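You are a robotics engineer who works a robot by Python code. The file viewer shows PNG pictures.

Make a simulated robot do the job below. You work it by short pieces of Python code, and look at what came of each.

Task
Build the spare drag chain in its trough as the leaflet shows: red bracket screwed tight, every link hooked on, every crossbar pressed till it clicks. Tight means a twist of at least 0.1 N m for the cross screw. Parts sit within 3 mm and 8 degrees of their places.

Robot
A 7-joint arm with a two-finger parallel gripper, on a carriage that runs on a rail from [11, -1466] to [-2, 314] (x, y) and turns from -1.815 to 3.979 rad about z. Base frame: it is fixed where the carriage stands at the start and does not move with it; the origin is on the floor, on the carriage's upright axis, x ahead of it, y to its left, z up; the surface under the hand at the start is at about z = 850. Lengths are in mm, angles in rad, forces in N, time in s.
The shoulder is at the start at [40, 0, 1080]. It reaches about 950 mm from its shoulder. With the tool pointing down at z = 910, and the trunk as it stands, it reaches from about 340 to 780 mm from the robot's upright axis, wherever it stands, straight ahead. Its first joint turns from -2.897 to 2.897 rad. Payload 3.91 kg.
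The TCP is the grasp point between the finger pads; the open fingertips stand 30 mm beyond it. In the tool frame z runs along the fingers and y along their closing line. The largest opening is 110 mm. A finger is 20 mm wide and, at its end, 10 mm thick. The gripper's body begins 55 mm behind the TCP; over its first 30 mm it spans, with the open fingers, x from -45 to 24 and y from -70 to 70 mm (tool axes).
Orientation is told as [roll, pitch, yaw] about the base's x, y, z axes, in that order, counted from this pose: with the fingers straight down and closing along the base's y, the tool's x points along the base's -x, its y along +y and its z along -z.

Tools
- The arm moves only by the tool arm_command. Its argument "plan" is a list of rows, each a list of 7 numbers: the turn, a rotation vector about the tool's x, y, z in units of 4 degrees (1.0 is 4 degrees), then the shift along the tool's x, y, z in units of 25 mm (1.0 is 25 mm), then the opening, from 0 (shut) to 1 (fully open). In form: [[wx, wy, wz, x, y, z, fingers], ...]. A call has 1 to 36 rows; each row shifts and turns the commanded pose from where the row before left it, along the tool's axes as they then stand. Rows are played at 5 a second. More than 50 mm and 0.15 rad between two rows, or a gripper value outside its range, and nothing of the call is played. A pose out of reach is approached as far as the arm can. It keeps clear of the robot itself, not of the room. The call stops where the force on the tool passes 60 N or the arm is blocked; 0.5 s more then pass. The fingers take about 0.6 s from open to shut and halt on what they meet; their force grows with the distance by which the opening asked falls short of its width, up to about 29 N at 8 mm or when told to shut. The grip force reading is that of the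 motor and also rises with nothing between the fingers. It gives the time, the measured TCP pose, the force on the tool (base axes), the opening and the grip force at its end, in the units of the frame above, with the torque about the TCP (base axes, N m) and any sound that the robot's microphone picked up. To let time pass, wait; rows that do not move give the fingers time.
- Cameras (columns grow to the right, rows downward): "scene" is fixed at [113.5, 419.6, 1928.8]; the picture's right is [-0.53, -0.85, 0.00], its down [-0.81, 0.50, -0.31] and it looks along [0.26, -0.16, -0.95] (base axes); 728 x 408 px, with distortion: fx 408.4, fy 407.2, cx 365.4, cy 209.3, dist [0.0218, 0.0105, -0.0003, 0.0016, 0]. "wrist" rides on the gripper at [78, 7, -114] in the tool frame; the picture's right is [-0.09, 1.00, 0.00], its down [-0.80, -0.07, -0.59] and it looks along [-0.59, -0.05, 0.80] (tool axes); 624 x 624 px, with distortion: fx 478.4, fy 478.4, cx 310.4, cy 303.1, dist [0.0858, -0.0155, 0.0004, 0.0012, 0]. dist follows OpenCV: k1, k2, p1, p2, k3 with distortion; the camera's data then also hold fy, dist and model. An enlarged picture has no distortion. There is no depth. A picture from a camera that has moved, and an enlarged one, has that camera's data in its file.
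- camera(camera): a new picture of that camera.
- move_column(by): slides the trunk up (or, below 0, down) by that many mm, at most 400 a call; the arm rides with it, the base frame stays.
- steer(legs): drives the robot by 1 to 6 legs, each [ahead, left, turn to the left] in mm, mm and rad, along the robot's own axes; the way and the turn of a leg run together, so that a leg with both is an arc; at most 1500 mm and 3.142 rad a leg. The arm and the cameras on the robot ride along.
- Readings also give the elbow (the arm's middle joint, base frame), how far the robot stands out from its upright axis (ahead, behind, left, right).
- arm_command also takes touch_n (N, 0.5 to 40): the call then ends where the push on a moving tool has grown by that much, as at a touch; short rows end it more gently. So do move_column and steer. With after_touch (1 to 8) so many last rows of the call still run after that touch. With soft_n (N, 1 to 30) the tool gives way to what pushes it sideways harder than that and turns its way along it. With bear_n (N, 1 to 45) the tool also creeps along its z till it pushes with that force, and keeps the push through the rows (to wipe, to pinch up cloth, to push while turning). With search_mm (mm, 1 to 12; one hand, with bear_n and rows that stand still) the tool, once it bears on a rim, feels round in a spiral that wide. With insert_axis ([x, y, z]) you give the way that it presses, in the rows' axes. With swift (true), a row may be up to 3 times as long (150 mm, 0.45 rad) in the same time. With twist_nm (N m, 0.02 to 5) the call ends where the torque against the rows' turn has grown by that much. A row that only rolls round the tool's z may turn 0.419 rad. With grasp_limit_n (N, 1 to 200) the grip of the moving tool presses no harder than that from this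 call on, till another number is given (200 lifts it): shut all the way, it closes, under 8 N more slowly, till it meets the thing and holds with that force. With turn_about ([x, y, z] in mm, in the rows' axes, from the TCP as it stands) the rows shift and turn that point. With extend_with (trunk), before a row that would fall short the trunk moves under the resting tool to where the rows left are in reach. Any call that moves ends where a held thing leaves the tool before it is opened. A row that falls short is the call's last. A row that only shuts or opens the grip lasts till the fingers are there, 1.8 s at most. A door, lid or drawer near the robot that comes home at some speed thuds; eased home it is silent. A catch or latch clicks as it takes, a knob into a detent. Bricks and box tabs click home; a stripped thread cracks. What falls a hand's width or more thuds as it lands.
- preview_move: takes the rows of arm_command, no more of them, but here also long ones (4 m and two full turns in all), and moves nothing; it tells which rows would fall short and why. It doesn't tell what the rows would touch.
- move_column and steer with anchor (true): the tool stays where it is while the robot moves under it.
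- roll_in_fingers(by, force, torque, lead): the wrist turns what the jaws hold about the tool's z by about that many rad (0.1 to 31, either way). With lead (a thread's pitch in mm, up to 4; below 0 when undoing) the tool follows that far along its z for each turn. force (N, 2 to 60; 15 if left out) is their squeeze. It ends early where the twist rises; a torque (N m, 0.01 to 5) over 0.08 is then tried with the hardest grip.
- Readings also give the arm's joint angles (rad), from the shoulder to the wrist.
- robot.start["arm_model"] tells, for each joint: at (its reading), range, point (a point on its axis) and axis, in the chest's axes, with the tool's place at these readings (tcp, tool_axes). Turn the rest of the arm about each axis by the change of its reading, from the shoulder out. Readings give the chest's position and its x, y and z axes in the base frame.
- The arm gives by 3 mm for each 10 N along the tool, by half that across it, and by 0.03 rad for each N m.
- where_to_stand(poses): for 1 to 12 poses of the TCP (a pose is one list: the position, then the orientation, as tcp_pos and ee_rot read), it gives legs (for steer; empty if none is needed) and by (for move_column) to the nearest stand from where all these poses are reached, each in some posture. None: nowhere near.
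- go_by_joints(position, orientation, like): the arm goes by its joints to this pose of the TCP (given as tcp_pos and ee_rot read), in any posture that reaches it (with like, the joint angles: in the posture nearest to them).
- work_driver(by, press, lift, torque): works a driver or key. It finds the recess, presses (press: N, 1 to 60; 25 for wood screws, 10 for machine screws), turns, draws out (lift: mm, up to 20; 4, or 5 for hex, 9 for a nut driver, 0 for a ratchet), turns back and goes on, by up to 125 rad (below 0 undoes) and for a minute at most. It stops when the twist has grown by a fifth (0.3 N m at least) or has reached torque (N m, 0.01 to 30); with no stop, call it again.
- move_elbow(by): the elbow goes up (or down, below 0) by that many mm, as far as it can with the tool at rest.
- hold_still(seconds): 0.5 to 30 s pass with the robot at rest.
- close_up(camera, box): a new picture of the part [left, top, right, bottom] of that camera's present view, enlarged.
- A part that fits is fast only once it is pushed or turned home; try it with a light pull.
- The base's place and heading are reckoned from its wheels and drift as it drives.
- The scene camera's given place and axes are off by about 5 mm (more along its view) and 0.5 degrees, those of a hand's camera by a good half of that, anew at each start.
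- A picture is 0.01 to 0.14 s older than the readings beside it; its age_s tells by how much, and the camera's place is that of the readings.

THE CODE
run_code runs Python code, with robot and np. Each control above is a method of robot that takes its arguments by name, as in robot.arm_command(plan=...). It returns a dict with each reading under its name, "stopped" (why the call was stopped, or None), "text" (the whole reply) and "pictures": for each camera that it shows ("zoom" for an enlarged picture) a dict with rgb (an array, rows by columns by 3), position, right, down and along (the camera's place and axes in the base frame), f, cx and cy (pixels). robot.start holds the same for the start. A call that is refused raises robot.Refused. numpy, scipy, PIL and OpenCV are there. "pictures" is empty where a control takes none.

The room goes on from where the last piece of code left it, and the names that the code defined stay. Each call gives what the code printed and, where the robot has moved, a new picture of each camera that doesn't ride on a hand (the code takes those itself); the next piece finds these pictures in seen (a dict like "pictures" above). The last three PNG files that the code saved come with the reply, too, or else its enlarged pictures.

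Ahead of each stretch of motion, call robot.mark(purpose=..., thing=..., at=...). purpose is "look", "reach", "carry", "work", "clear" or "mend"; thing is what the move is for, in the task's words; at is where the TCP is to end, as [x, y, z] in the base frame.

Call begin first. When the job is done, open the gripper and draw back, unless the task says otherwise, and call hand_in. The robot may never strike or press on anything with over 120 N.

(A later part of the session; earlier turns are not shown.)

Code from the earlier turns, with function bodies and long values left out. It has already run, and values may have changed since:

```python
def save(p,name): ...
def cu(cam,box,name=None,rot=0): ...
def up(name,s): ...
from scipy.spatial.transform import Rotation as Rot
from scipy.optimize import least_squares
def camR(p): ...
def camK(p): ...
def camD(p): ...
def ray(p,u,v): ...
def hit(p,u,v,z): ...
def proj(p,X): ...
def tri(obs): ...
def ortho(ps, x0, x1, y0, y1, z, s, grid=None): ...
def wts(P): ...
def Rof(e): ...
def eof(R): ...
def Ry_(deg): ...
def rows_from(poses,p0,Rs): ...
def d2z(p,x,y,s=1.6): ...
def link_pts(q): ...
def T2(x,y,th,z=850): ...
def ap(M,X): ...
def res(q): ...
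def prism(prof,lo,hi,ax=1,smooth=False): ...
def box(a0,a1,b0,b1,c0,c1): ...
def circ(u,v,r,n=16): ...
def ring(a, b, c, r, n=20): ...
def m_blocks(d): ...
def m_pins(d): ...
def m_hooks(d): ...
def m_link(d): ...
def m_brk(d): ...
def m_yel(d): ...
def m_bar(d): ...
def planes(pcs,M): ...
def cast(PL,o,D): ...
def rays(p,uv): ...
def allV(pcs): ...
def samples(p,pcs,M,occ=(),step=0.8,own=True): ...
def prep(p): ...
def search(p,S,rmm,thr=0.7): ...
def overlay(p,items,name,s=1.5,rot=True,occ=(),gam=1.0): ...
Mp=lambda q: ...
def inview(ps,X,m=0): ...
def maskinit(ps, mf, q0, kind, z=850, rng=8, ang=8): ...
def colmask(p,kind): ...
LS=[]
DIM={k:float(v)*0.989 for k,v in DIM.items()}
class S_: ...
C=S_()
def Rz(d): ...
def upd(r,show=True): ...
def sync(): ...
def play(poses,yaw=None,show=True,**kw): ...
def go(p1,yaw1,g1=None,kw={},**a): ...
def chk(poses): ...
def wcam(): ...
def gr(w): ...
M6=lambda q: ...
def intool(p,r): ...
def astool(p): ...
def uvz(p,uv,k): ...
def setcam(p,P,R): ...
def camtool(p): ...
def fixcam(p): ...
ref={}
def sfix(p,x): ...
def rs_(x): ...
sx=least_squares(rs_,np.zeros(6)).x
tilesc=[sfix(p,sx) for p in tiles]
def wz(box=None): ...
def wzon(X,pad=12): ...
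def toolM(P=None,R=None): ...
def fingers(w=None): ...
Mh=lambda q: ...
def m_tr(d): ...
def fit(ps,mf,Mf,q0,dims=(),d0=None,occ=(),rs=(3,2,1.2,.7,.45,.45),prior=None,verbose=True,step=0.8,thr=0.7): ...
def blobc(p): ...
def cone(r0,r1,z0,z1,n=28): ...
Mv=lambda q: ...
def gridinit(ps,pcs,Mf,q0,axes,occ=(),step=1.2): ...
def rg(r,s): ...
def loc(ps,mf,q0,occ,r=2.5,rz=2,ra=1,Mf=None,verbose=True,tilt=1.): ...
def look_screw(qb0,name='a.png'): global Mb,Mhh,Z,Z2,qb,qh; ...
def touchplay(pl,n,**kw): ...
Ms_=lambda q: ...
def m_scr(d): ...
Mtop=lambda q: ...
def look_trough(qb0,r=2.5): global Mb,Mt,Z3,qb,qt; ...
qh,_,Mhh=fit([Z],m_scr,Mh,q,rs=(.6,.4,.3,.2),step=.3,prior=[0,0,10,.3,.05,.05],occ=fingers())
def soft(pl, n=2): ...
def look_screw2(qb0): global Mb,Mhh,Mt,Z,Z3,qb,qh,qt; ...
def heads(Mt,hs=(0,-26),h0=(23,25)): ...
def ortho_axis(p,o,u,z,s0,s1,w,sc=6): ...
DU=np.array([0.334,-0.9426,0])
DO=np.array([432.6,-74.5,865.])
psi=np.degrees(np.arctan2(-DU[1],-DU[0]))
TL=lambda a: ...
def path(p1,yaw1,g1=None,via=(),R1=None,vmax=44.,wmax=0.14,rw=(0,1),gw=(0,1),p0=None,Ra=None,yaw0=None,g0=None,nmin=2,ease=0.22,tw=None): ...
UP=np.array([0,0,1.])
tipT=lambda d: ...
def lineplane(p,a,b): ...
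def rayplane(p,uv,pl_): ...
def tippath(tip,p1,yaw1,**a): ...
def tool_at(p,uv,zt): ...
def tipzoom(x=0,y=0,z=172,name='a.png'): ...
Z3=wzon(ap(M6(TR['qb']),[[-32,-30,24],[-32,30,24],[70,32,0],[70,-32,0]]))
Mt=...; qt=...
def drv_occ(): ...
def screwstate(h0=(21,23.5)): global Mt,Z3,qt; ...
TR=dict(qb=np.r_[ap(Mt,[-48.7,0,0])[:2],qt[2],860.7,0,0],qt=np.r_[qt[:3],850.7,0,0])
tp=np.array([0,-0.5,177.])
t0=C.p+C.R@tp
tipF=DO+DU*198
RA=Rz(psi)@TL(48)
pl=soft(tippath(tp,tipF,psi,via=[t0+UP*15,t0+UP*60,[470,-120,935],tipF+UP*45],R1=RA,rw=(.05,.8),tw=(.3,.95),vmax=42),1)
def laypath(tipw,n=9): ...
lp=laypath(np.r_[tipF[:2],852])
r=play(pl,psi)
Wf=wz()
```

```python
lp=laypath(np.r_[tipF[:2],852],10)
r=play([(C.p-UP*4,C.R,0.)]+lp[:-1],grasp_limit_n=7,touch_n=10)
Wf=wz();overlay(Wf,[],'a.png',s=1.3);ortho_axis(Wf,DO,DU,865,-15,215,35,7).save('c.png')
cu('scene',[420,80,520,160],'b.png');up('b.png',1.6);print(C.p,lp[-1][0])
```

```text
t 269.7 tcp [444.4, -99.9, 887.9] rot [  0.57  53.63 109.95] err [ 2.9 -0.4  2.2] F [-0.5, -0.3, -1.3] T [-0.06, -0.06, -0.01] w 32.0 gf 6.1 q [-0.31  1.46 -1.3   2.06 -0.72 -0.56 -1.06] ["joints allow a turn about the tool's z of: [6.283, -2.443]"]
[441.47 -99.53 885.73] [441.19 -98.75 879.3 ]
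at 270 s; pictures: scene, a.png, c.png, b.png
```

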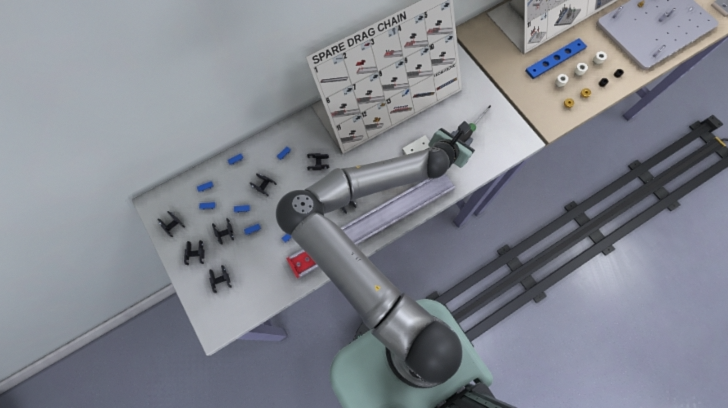

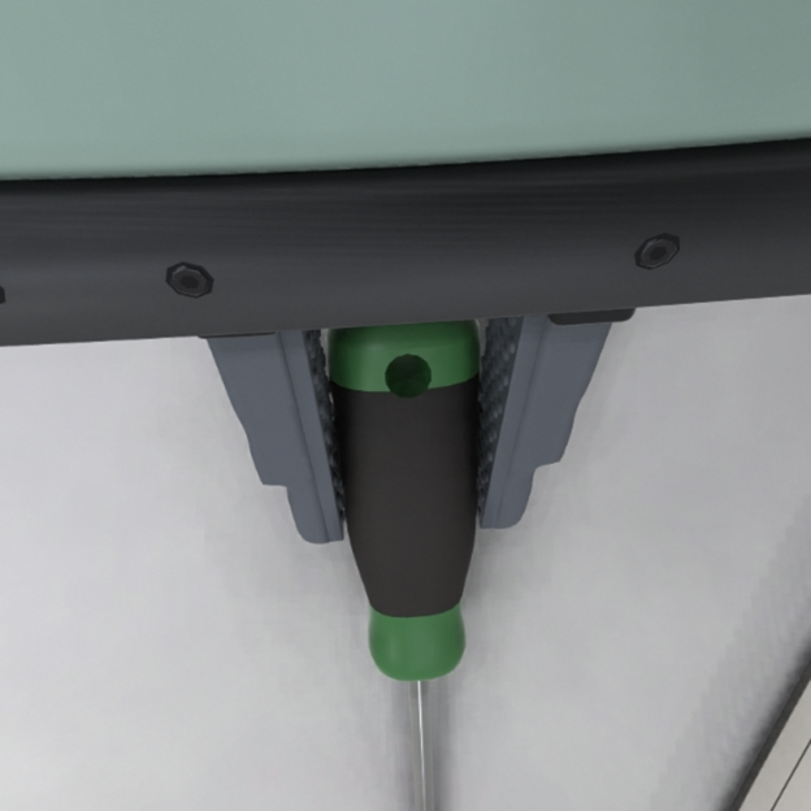

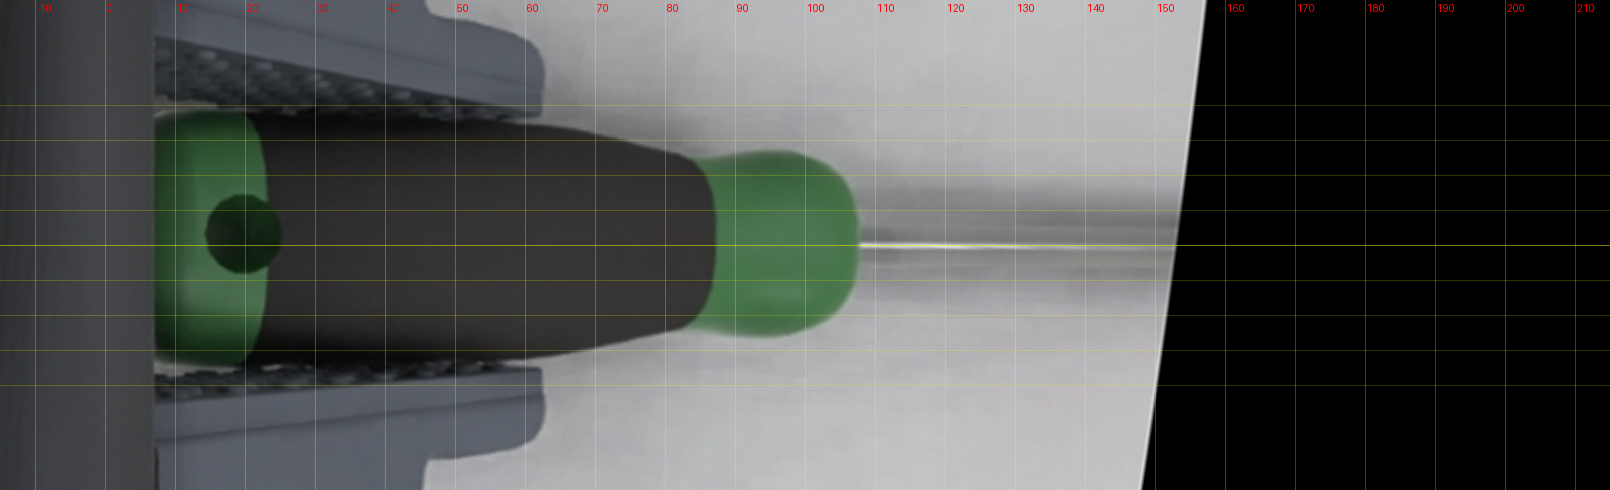

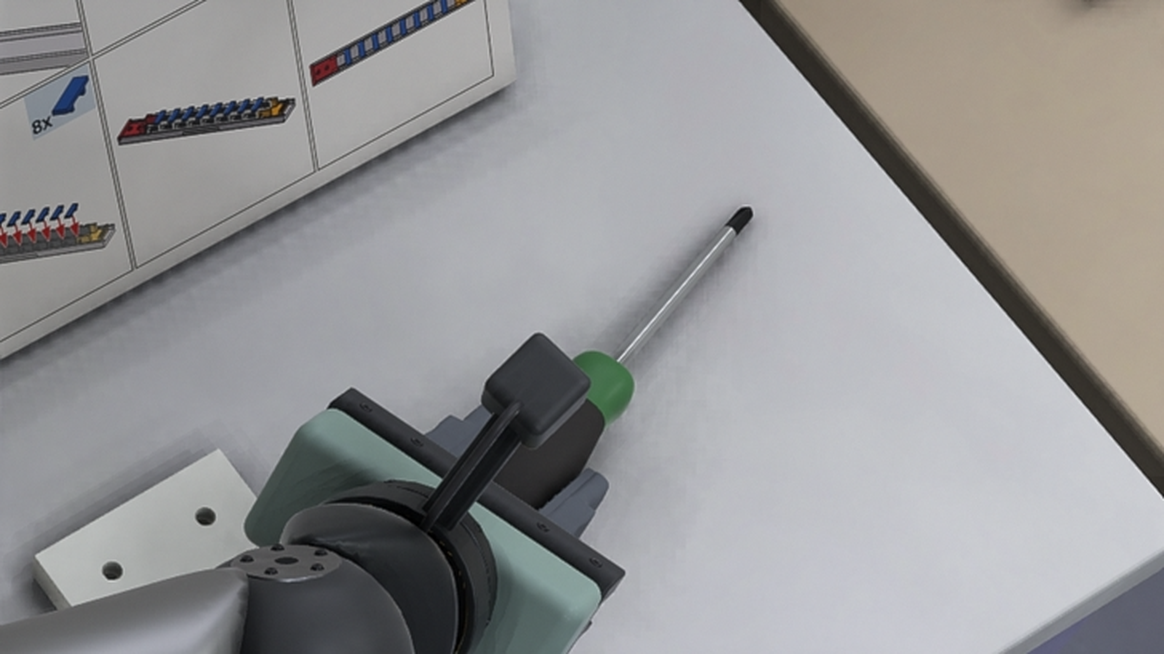

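```python
p0=C.p.copy();r=touchplay([(p0-UP*1.6*(i+1),C.R,0.) for i in range(7)],3)
ortho_axis(wz(),DO,DU,865,-15,215,35,7).save('b.png')
robot.mark(purpose='clear',thing='screwdriver',at=(C.p+UP*60-DU*30).tolist())
r=play([(C.p,C.R,gr(48))])
ortho_axis(wz(),DO,DU,865,-15,215,35,7).save('c.png')
```

```text
t 271.9 tcp [443.4, -99.4, 876.0] rot [  0.52  53.63 110.01] err [1.9 0.1 1.5] F [-0.4, 0.3, 1.1] T [-0.08, -0.07, -0.01] w 32.0 gf 6.5 q [-0.31  1.48 -1.28  2.06 -0.69 -0.56 -1.06] ["joints allow a turn about the tool's z of: [6.283, -2.443]", "stopped in row 7: the force on the tool changed by as much as was asked; the commanded pose now lies on the row's line, as far along as the tool got"]
STOPPED stopped in row 7: the force on the tool changed by as much as was asked; the commanded pose now lies on the row's line, as far along as the tool got
t 272.5 tcp [441.9, -99.0, 876.1] rot [  0.52  53.63 110.01] err [0.4 0.5 0.1] F [0.3, 0.8, 0.3] T [-0.05, -0.01, 0.0] w 47.8 gf 0.0 q [-0.31  1.48 -1.29  2.06 -0.69 -0.57 -1.06] ['mean force: [-0.29, 0.06, 0.1]', "joints allow a turn about the tool's z of: [6.283, -2.443]"]
at 273 s; pictures: scene, b.png, c.png
```

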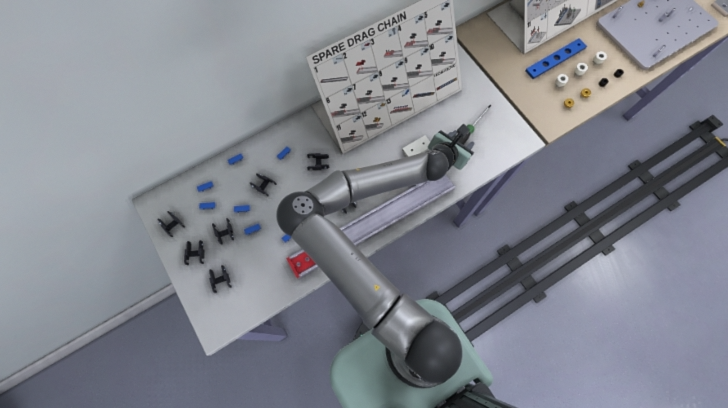

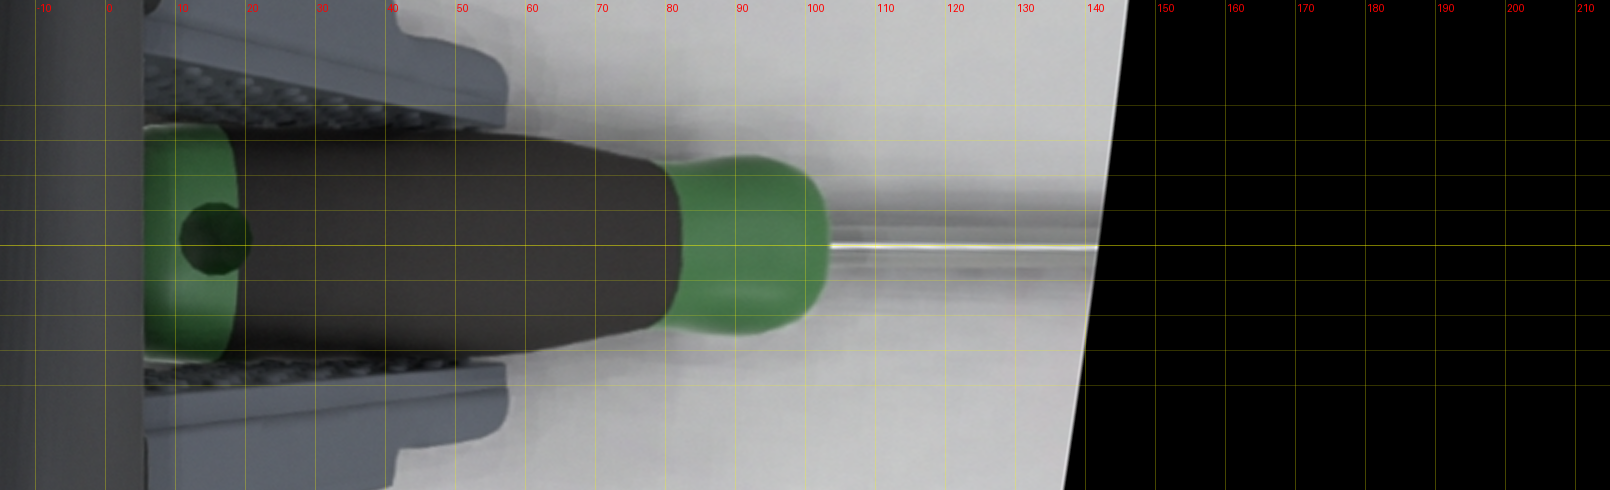

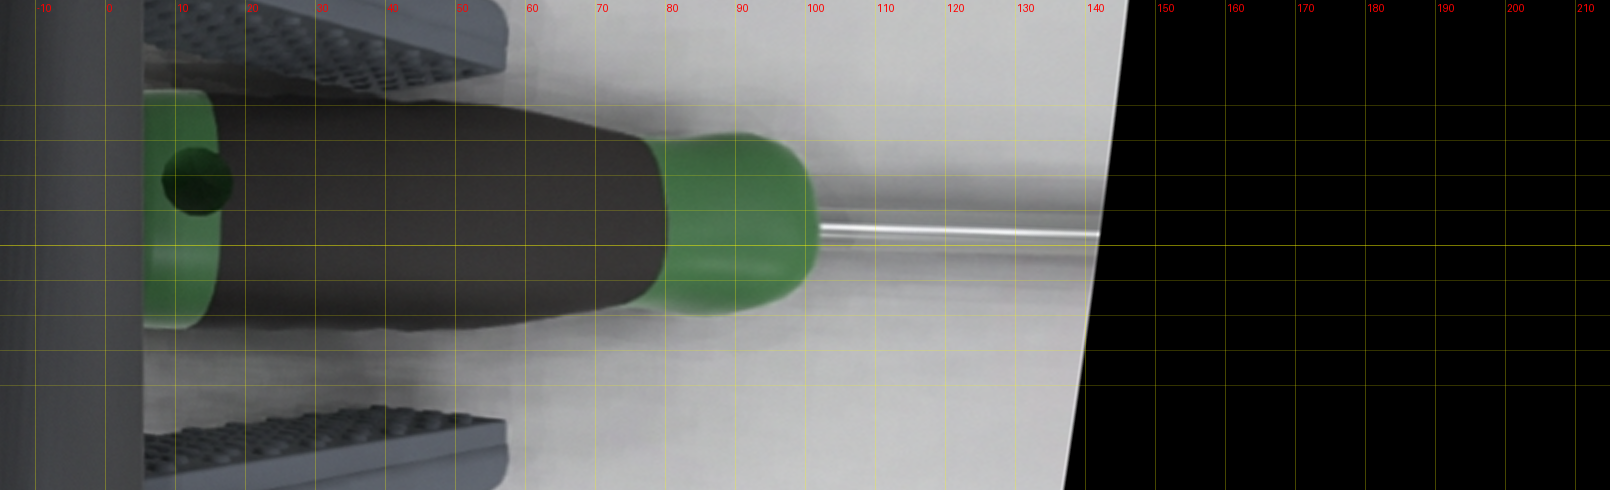

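```python
AM=robot.start['arm_model']
def FK(q):
    M=np.eye(4);pts=[]
    for i in range(7):
        p=np.array(AM['point'][i],float);a=np.array(AM['axis'][i],float);a/=np.linalg.norm(a);Rr=Rot.from_rotvec(a*(q[i]-AM['at'][i])).as_matrix();T=np.eye(4);T[:3,:3]=Rr;T[:3,3]=p-Rr@p
        pts.append(ap(M,p));M=M@T
    B=T2(-3.4,317.6,0.0049,1080);E=np.eye(4);E[:3,:3]=np.array(AM['tool_axes']).T;E[:3,3]=AM['tcp']
    return B@M@E,[ap(B,p) for p in pts]
def IK(P,R,q0,w=.02):
    f=lambda q:np.r_[(FK(q)[0][:3,3]-P)/100,Rot.from_matrix(FK(q)[0][:3,:3].T@R).as_rotvec(),w*(q-np.array(q0))]
    return least_squares(f,q0).x
qn=np.array(C.last['joint angles']);print(FK(qn)[0][:3,3],C.mp)
LK={i:np.array(v) for i,v in ref.items()}
for i in(5,7):
    q0=LS[i]+[6.5,0.5,0];LK[i]=fit(inview(tilesc,[q0[0],q0[1],860],10),m_link,Mp,q0,rs=(2,1.5,1.2,1),step=1.5)[0]
pA=C.p+UP*75-DU*25;qa=IK(pA,C.R,qn);pB=np.array([466,262,985.]);qb_=IK(pB,Ry_(2.1),[0.1,0.3,0,2.1,0,0.7,-0.15],.03);print(qa,qb_)
for f in np.linspace(0,1,9):
    M,pts=FK(qa+(qb_-qa)*f);print(M[:3,3].round(0),M[:3,2].round(2),'cam',ap(M,[90,7,-114]).round(0),'elbow',pts[3].round(0),'wrist',pts[5].round(0))
```

```text
[440.98 -99.79 875.42] [441.9 -99.  876.1]
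fit [553.34, 683.63, 152.82]  n 444 med 0.103 in 0.74
fit [661.47, 704.73, 191.68]  n 503 med 0.125 in 0.64
[-0.39  1.29 -1.38  2.16 -0.88 -0.53 -1.05] [ 0.13  0.33 -0.01  2.06  0.    0.75 -0.17]
[433. -76. 951.] [ 0.27 -0.76 -0.59] cam [ 414.  -42. 1091.] elbow [ 390.  426. 1178.] wrist [ 378.   80. 1073.]
[425. -72. 916.] [ 0.21 -0.74 -0.63] cam [ 387.  -47. 1054.] elbow [ 384.  400. 1215.] wrist [ 382.   81. 1046.]
[422. -53. 887.] [ 0.15 -0.71 -0.69] cam [ 368.  -34. 1021.] elbow [ 373.  376. 1252.] wrist [ 392.   92. 1029.]
[426. -21. 868.] [ 0.09 -0.64 -0.76] cam [358.  -4. 995.] elbow [ 355.  354. 1287.] wrist [ 407.  111. 1024.]
[435.  23. 862.] [ 0.05 -0.55 -0.84] cam [357.  39. 983.] elbow [ 333.  335. 1321.] wrist [ 425.  135. 1033.]
[448.  76. 870.] [ 0.02 -0.43 -0.9 ] cam [362.  91. 987.] elbow [ 305.  319. 1352.] wrist [ 443.  163. 1056.]
[460. 135. 895.] [ 0.01 -0.29 -0.96] cam [ 371.  148. 1009.] elbow [ 272.  307. 1380.] wrist [ 458.  194. 1091.]
[468. 198. 934.] [ 0.01 -0.14 -0.99] cam [ 377.  207. 1047.] elbow [ 235.  300. 1406.] wrist [ 466.  227. 1137.]
[466. 262. 985.] [ 0. -0. -1.] cam [ 376.  266. 1099.] elbow [ 195.  298. 1427.] wrist [ 466.  262. 1190.]
at 273 s; pictures: none, as the robot has not moved
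```

```python
pA=C.p+UP*130-DU*35
r=go(pA,psi,gr(58),via=[C.p+UP*45-DU*8],R1=C.R,gw=(.3,1))
robot.mark(purpose='reach',thing='first link',at=[466,270.7,891])
qa=np.array(r['joint angles']);pB=np.array([465.9,270.7,965.]);qb_=IK(pB,Ry_(2.1),[0.1,0.3,0,2.1,0,0.7,-0.15],.03)
print(min(FK(qa+(qb_-qa)*f)[0][2,3] for f in np.linspace(0,1,21)))
try:
    r=robot.go_by_joints(position=pB.tolist(),orientation=[0,0,np.radians(2.1)],like=qb_.tolist())
    C.p=pB.copy();C.R=Ry_(2.1);C.yaw=2.1;upd(r)
except robot.Refused as e: print('refused',e)
```

```text
t 274.3 tcp [430.3, -66.6, 1007.3] rot [  0.4   53.74 110.01] err [ 0.5 -0.1  1.3] F [-0.1, 0.7, -0.3] T [0.0, 0.0, -0.01] w 58.6 gf 0.1 q [-0.44  1.13 -1.44  2.18 -1.06 -0.46 -1.02] ["joints allow a turn about the tool's z of: [6.283, -2.618]"]
886.61657284577
t 277.3 tcp [466.4, 271.1, 966.0] rot [-0.29  0.    2.06] err [0.5 0.4 1. ] F [-0.2, -0.2, -0.1] T [-0.03, 0.0, 0.03] w 58.6 gf 0.1 q [ 0.1   0.36 -0.02  2.08  0.01  0.7  -0.15] []
at 277 s; pictures: scene
```

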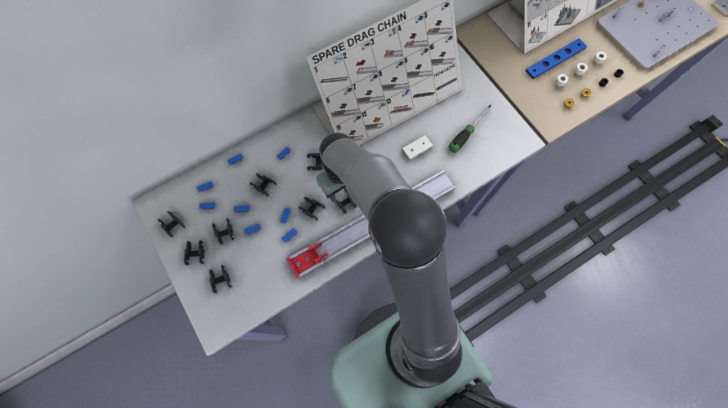

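```python
def topview(name='b.png',x0=290,x1=800,y0=-280,y1=800,s=1.6):
    Sn=robot.camera(camera='scene')['pictures']['scene']
    tl=[sfix(cu('scene',[l,t,l+121,t+68]),sx) for l in range(130,530,100) for t in range(90,330,56)]
    ortho([sfix(Sn,sx)]+tl,x0,x1,y0,y1,850,s,50).save(name);return tl
tl=topview()
def look_part(mf,q0,r=4,name='a.png',ra=2,extra=()):
    Z=wzon(ap(M6(q0),allV(mf(DIM))),22);occ=fingers()+list(extra)
    q,_,M=loc([Z],mf,q0,occ,r=r,rz=1,ra=ra)
    if name: overlay(Z,[(mf(DIM),M)],name,s=1.4,occ=occ,gam=.75)
    return q,M
q,M=look_part(m_link,[*LK[0],850.3,0,0])
```

```text
fit [466.41, 271.81, 2.19, 849.09, -0.07, -0.03]  n 1051 med 0.070 in 0.85
at 277 s; pictures: b.png, a.png
```

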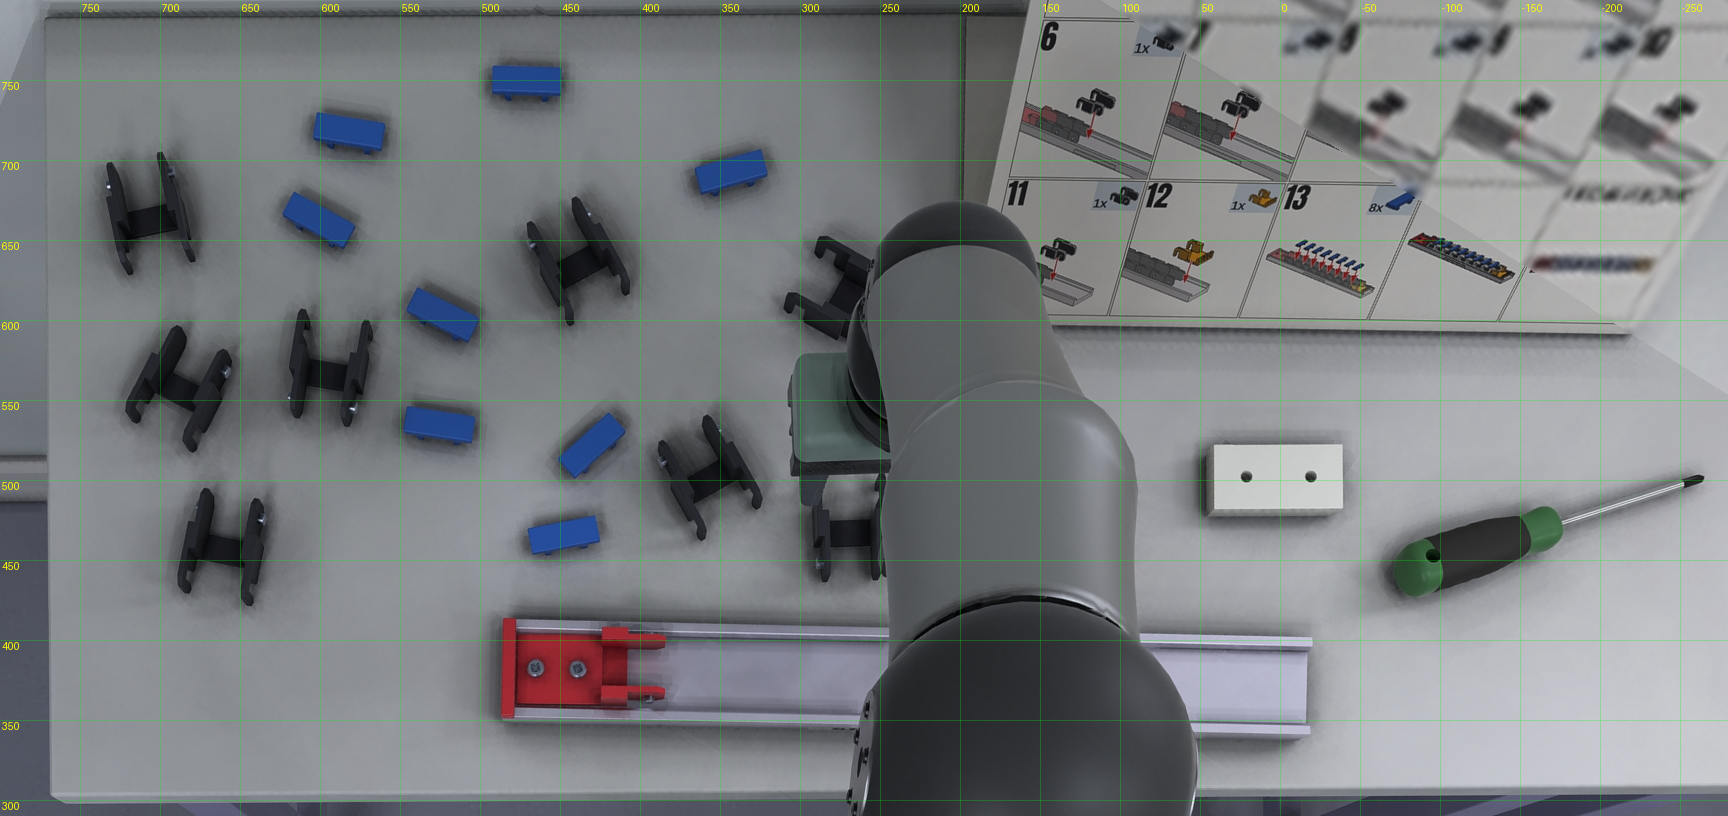

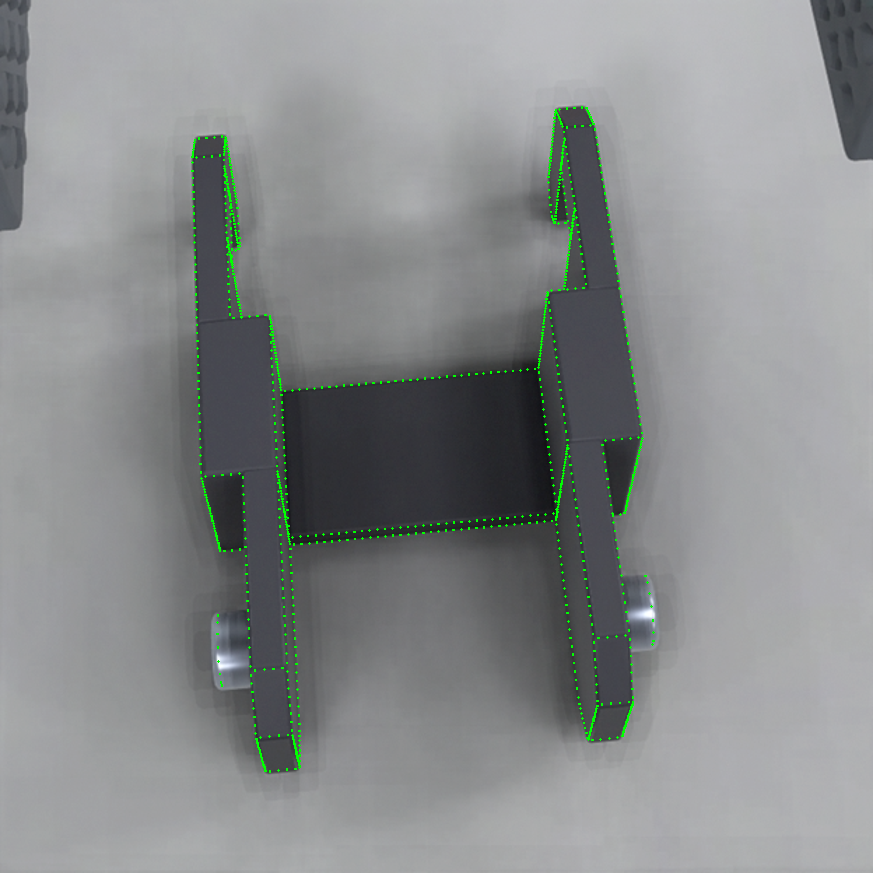

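```python
def nearyaw(y,ref_): return y+360*round((ref_-y)/360)
def inhand(mf,q0,r=1.5,name=None,extra=()):
    Z=wzon(ap(Mh(q0),allV(mf(DIM))),8);occ=fingers()+list(extra)
    q=gridinit([Z],mf(DIM),Mh,q0,{0:rg(r,.5),1:rg(min(r,1.5),.5),3:rg(r,.75)},occ)
    q,_,M=fit([Z],mf,Mh,q,occ=occ,rs=(.7,.5,.35,.3),prior=[0,0,0,0.05,.2,.2])
    if name: overlay(Z,[(mf(DIM),M)],name,s=1.4,occ=occ,gam=.75)
    return q,M
def descend_grip(mf,q,flip,depth=41.8,op=54,xo=0,force=200):
    yaw=nearyaw(q[2]+(0 if flip else 180),C.yaw);tgt=ap(M6(q),[xo,0,0]);tgt[2]=q[3]+depth
    h=C.p[2]-tgt[2]
    pl=soft(path(tgt,yaw,gr(op),via=[tgt+UP*h*.65],vmax=20,gw=(0,.4),rw=(0,.6)))
    play(pl,yaw)
    qh,M=inhand(mf,[-xo*(-1 if flip else 1),0,180 if flip else 0,depth,0,0],r=2.5,name='a.png')
    ok=fit.q[0]>250 and fit.q[2]>.6 and abs(qh[1])<2.5 and depth-2.6<qh[3]<depth+3
    if not ok: print('NOT AS EXPECTED');return None
    play([(C.p,C.R,0.)],grasp_limit_n=force)
    return qh
qh=descend_grip(m_link,q,True)
```

```text
t 279.6 tcp [468.0, 272.4, 891.2] rot [-0.17  0.11  2.06] err [1.6 0.6 0.3] F [-0.3, 0.3, -0.5] T [0.02, 0.01, -0.03] w 58.3 gf 0.1 q [ 0.1   0.52 -0.01  2.1   0.01  0.51 -0.15] ["joints allow a turn about the tool's z of: [4.189, -3.84]"]
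fit [1.56, 0.43, 179.9, 41.56, -0.08, 0.34]  n 1012 med 0.048 in 0.93
t 280.5 tcp [468.0, 272.4, 891.1] rot [-0.17  0.11  2.06] err [1.6 0.6 0.2] F [0.2, -0.1, -0.4] T [-0.01, 0.01, 0.0] w 42.5 gf 29.2 q [ 0.1   0.52 -0.01  2.1   0.01  0.51 -0.15] ['mean force: [0.18, -0.26, -0.02]', "joints allow a turn about the tool's z of: [4.189, -3.84]"]
at 281 s; pictures: scene, a.png
```

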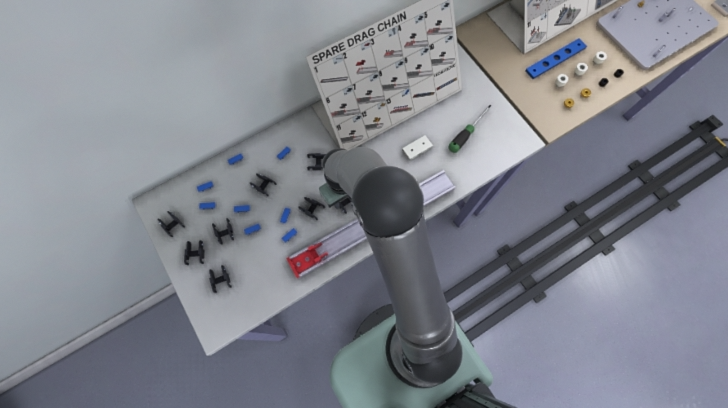

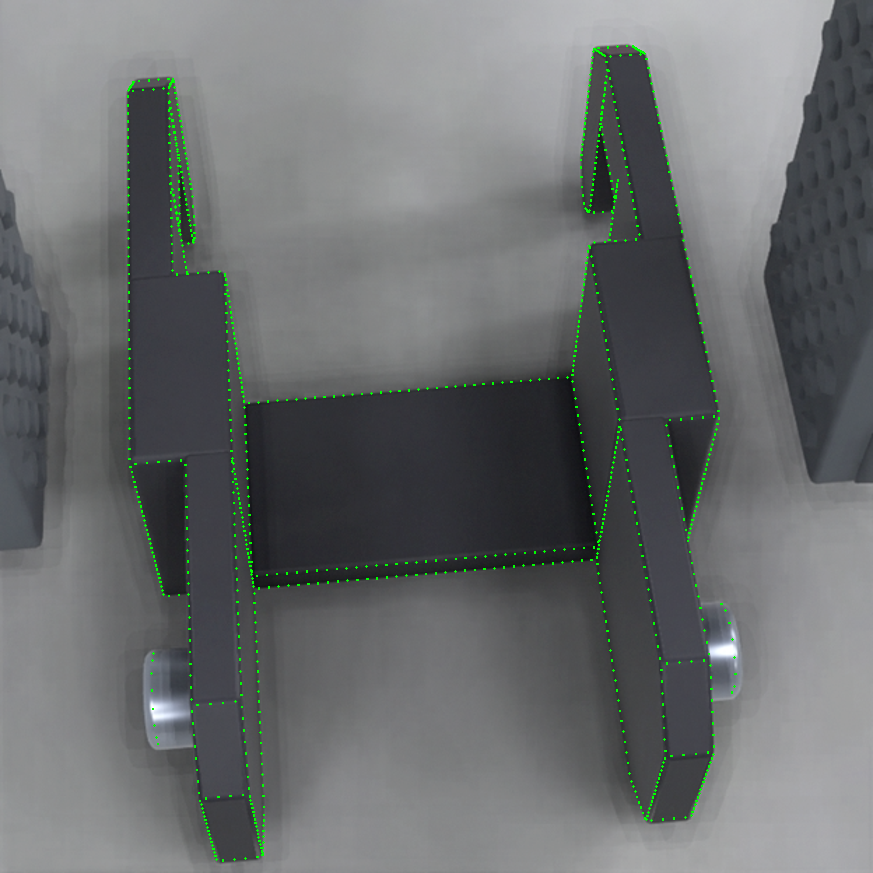

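```python
PITCH=42.0
CH=[dict(mf=m_brk,q=np.array(TR['qb']))]   # parts in the chain
def carry_to_slot(mf,qh,flip,h=28.,lift=62):
    pq=CH[-1]['q'];o=ap(M6([*pq[:4],0,0]),[-PITCH,0,0]);yaw=pq[2]-(0 if flip else 180)+(qh[2]-(180 if flip else 0))
    tgt=np.array([o[0],o[1],860.7+h+qh[3]])-Ry_(yaw)@np.array([qh[0],0,0])
    pl=soft(path(tgt,yaw,via=[C.p+UP*lift,np.r_[tgt[:2],max(tgt[2]+32,C.p[2]+lift)]],rw=(.1,.92)))
    r=robot.preview_move(plan=rows_from(pl,C.p,C.R));assert 'every row' in r['text'],r['text']
    robot.mark(purpose='carry',thing=THING,at=(tgt-UP*h).tolist())
    return play(pl,yaw)
def look_slot(mf,qh,r=3,refit=True,name='a.png'):
    global Mhh,Mprev,qprev,Z3,Mt,qt
    prev=CH[-1];pq=np.r_[prev['q'][:3],prev['q'][3],0,0]
    if refit: qh,Mhh=inhand(mf,qh,r=.75)
    else: Mhh=Mh(qh)
    Z3=wzon(np.vstack([ap(M6(pq),[[10,-30,24],[10,30,24],[-32,-30,0],[-32,30,0]]),ap(Mhh,[[30,20,24],[30,-20,24],[0,0,0]])]),10)
    occ=fingers()+planes(mf(DIM),Mhh)
    if len(CH)>1: occ=occ+planes(CH[-2]['mf'](DIM),M6(pq)@T2(PITCH,0,0,0))
    qprev,_,Mprev=loc([Z3],prev['mf'],pq,occ,r=r,rz=1,ra=1)
    rel=np.linalg.inv(Mprev)@Mhh;hook=ap(rel,[21,0,0])+[21,0,0];ang=Rot.from_matrix(rel[:3,:3]).as_euler('xyz',degrees=True)
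    print('hook slot rel pins (a,b,height)',hook.round(2),'angles',ang.round(2))
    overlay(Z3,[(mf(DIM),Mhh),(prev['mf'](DIM),Mprev)],name,s=2,occ=fingers(),gam=.75)
    return qh,hook,ang
THING='first link'
r=carry_to_slot(m_link,qh,True)
qh,hook,ang=look_slot(m_link,np.r_[qh[0],0,qh[2:]])
```

```text
t 284.0 tcp [374.0, 378.2, 928.4] rot [-0.17  0.06 88.46] err [-0.8  0.8 -1.9] F [1.2, 0.6, 0.2] T [0.01, -0.01, 0.02] w 42.5 gf 29.2 q [ 0.15  0.3   0.35  2.38 -0.22  0.49 -1.16] ["joints allow a turn about the tool's z of: [5.411, -2.793]"]
fit [1.61, 0.13, 179.91, 41.34, 0.04, 0.28]  n 923 med 0.034 in 0.91
fit [376.99, 417.8, 89.69, 861.32, 0.59, 0.31]  n 525 med 0.063 in 0.96
hook slot rel pins (a,b,height) [-0.2   2.01 27.56] angles [-0.54 -0.6  -1.02]
at 284 s; pictures: scene, a.png
```

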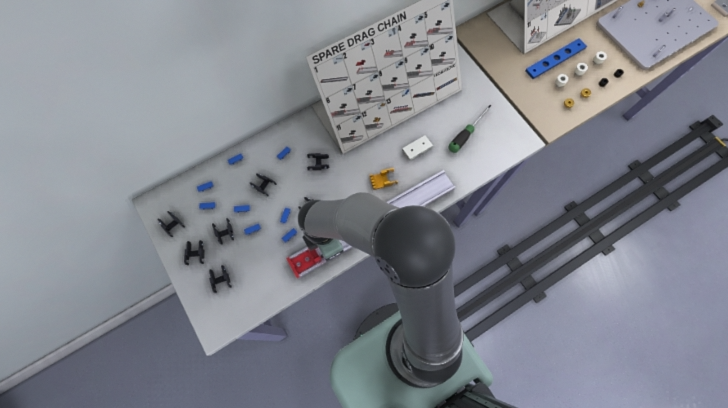

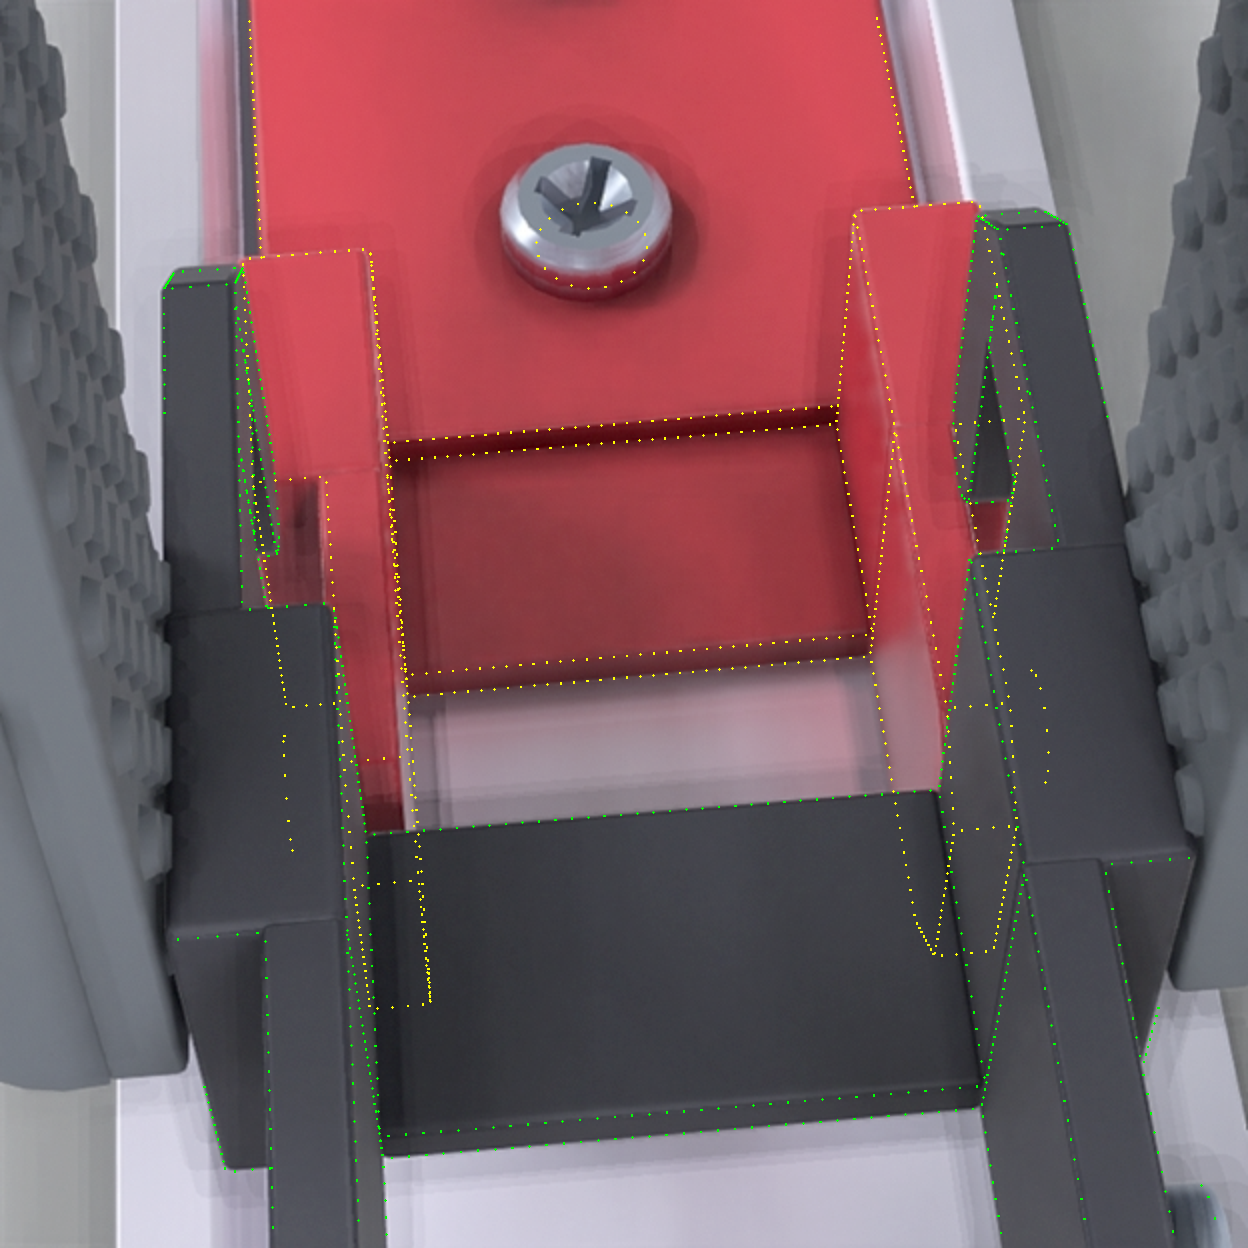

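```python
def look_slot(mf,qh,r=3,refit=True,name='a.png'):
    global Mhh,Mprev,qprev,Z3,Z4,Mt,qt
    prev=CH[-1];pq=np.r_[prev['q'][:4],0,0];n=len(CH)
    if refit: qh,Mhh=inhand(mf,qh,r=.75)
    else: Mhh=Mh(qh)
    Z3=wzon(np.vstack([ap(M6(pq),[[10,-30,24],[10,30,24],[-32,-30,0],[-32,30,0]]),ap(Mhh,[[30,20,24],[30,-20,24],[0,0,0]])]),10)
    Z4=wz([110,0,510,400])
    occ=fingers()+planes(mf(DIM),Mhh);occ2=planes(CH[-2]['mf'](DIM),M6(pq)@T2(PITCH,0,0,0)) if n>1 else []
    qprev,_,Mprev=loc([Z3],prev['mf'],pq,occ+occ2,r=r,rz=1,ra=1,tilt=4)
    o=ap(Mprev,[48.7+PITCH*(n-1),0,0]);tm=lambda d:m_tr(d)[4:]+m_tr(d)[:1]
    Mloc=lambda q:M6([*ap(T2(*qprev[:2],np.radians(qprev[2])),[0,q[0],0])[:2],q[1],q[2],q[3],q[4]])@T2(48.7+PITCH*(n-1),0,0,-10)
    oc=occ+occ2+planes(prev['mf'](DIM),Mprev)+(planes(CH[-3]['mf'](DIM),Mprev@T2(2*PITCH,0,0,0)) if n>2 else [])
    q=gridinit([Z4],tm(DIM),Mloc,[0,TR['qt'][2],qprev[3],0,0],{0:rg(1.5,.25),1:rg(1,.25)},oc)
    q,_,Mt=fit([Z4],tm,Mloc,q,occ=oc,rs=(.6,.4,.3),prior=[0,0,2,6,3]);qt=q
    rel=np.linalg.inv(Mprev)@Mhh;hook=ap(rel,[21,0,0])+[21,0,0];ang=Rot.from_matrix(rel[:3,:3]).as_euler('xyz',degrees=True);rt=np.linalg.inv(Mt)@Mhh
    print('hook slot rel pins (a,b,height)',hook.round(2),'angles',ang.round(2),'| in trough b %.2f yaw %.2f; prev b %.2f yaw %.2f'%(rt[1,3],np.degrees(np.arctan2(rt[1,0],rt[0,0])),-q[0],qprev[2]-q[1]))
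    if name: overlay(Z3,[(mf(DIM),Mhh),(prev['mf'](DIM),Mprev),(tm(DIM),Mt)],name,s=2,occ=fingers(),gam=.75)
    return qh,hook,ang
qh,hook,ang=look_slot(m_link,qh,refit=False)
```

```text
fit [376.97, 417.2, 89.37, 862.25, 0.01, 0.01]  n 526 med 0.071 in 0.96
fit [0.56, 88.82, 862.08, 0.0, -0.13]  n 629 med 0.113 in 0.66
hook slot rel pins (a,b,height) [ 0.54  1.58 26.76] angles [ 0.03 -0.29 -0.7 ] | in trough b 0.89 yaw -0.15; prev b -0.56 yaw 0.55
at 284 s; pictures: a.png
```

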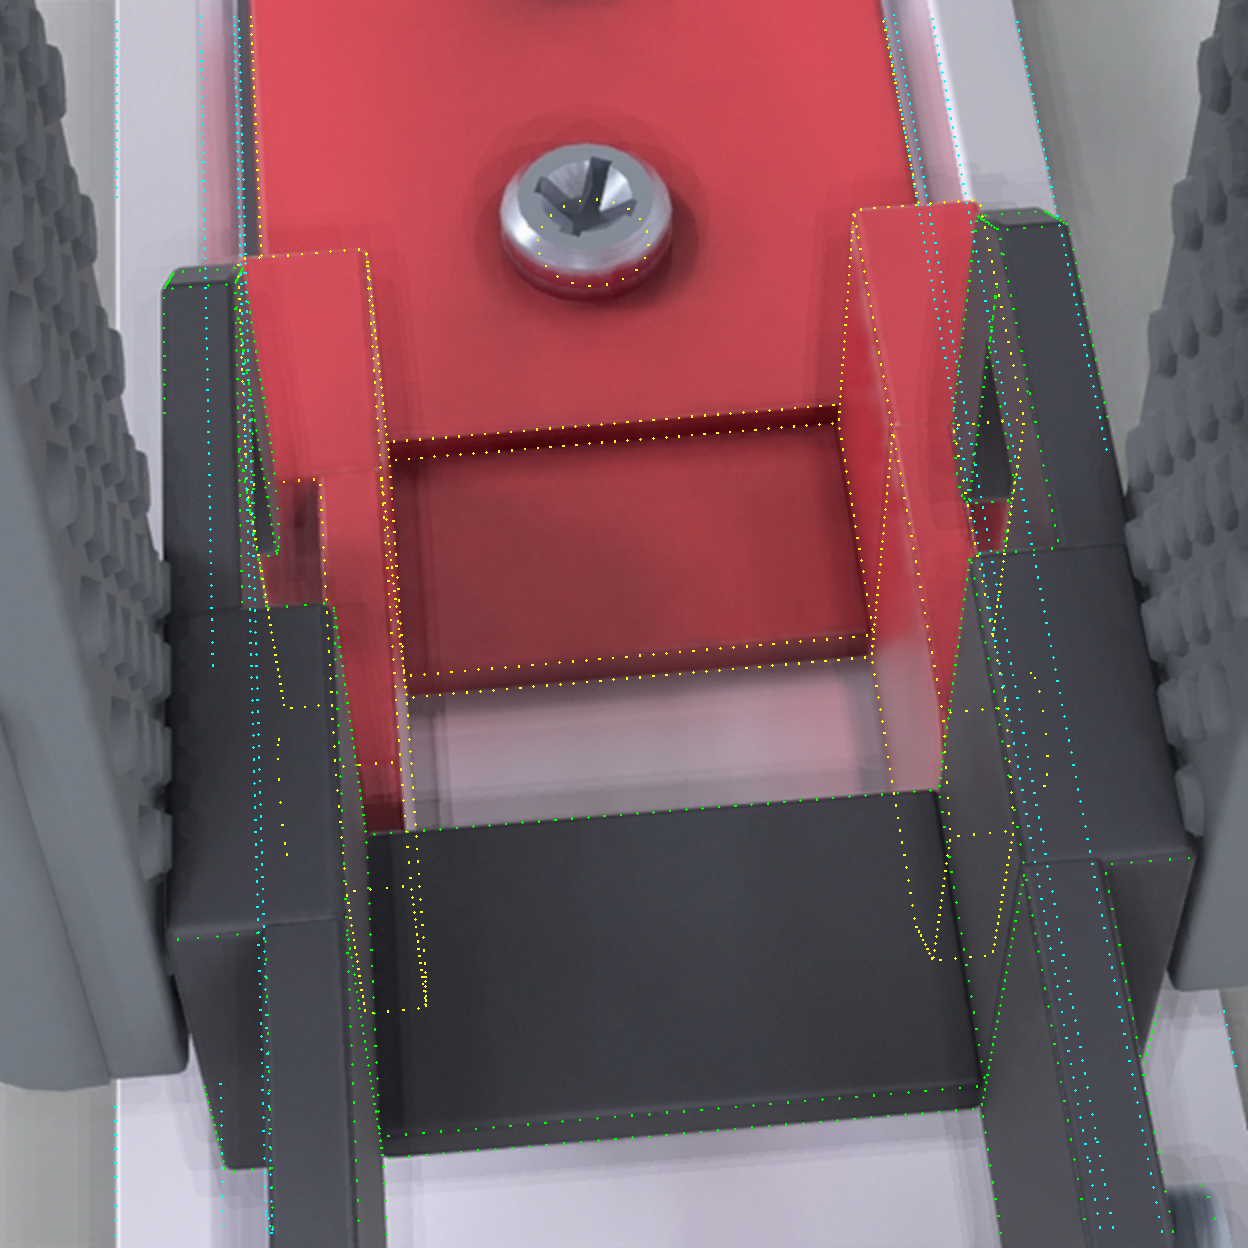

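```python
def nudge(da,db,dz,dyaw=0,n=3,**kw):
    dv=Rz(qprev[2])@np.array([da,db,0]);p0=C.p.copy();y0=C.yaw;fs={2:(.65,1),3:(.5,.87,1),4:(.35,.7,.92,1)}[n]
    return play([(p0+dv*f+UP*dz*f,Ry_(y0+dyaw*f),0.) for f in fs],y0+dyaw,**kw)
r=nudge(-.3,-1.25,-1.5,0.3)
qh,hook,ang=look_slot(m_link,qh,refit=False,r=2.5)
```

```text
t 284.8 tcp [376.3, 377.7, 926.4] rot [ 0.    0.   88.92] err [ 0.2  0.6 -2.4] F [-0.2, 0.0, -0.4] T [0.01, 0.0, 0.02] w 42.5 gf 29.2 q [ 0.15  0.3   0.35  2.37 -0.22  0.49 -1.16] ["joints allow a turn about the tool's z of: [5.411, -2.793]"]
fit [376.11, 417.04, 89.19, 863.21, -0.01, 0.02]  n 532 med 0.077 in 0.95
fit [0.53, 88.64, 863.06, 0.0, -0.11]  n 630 med 0.152 in 0.55
hook slot rel pins (a,b,height) [ 0.41 -0.49 24.3 ] angles [ 0.05 -0.3  -0.23] | in trough b -1.34 yaw 0.33; prev b -0.53 yaw 0.56
at 285 s; pictures: scene, a.png
```

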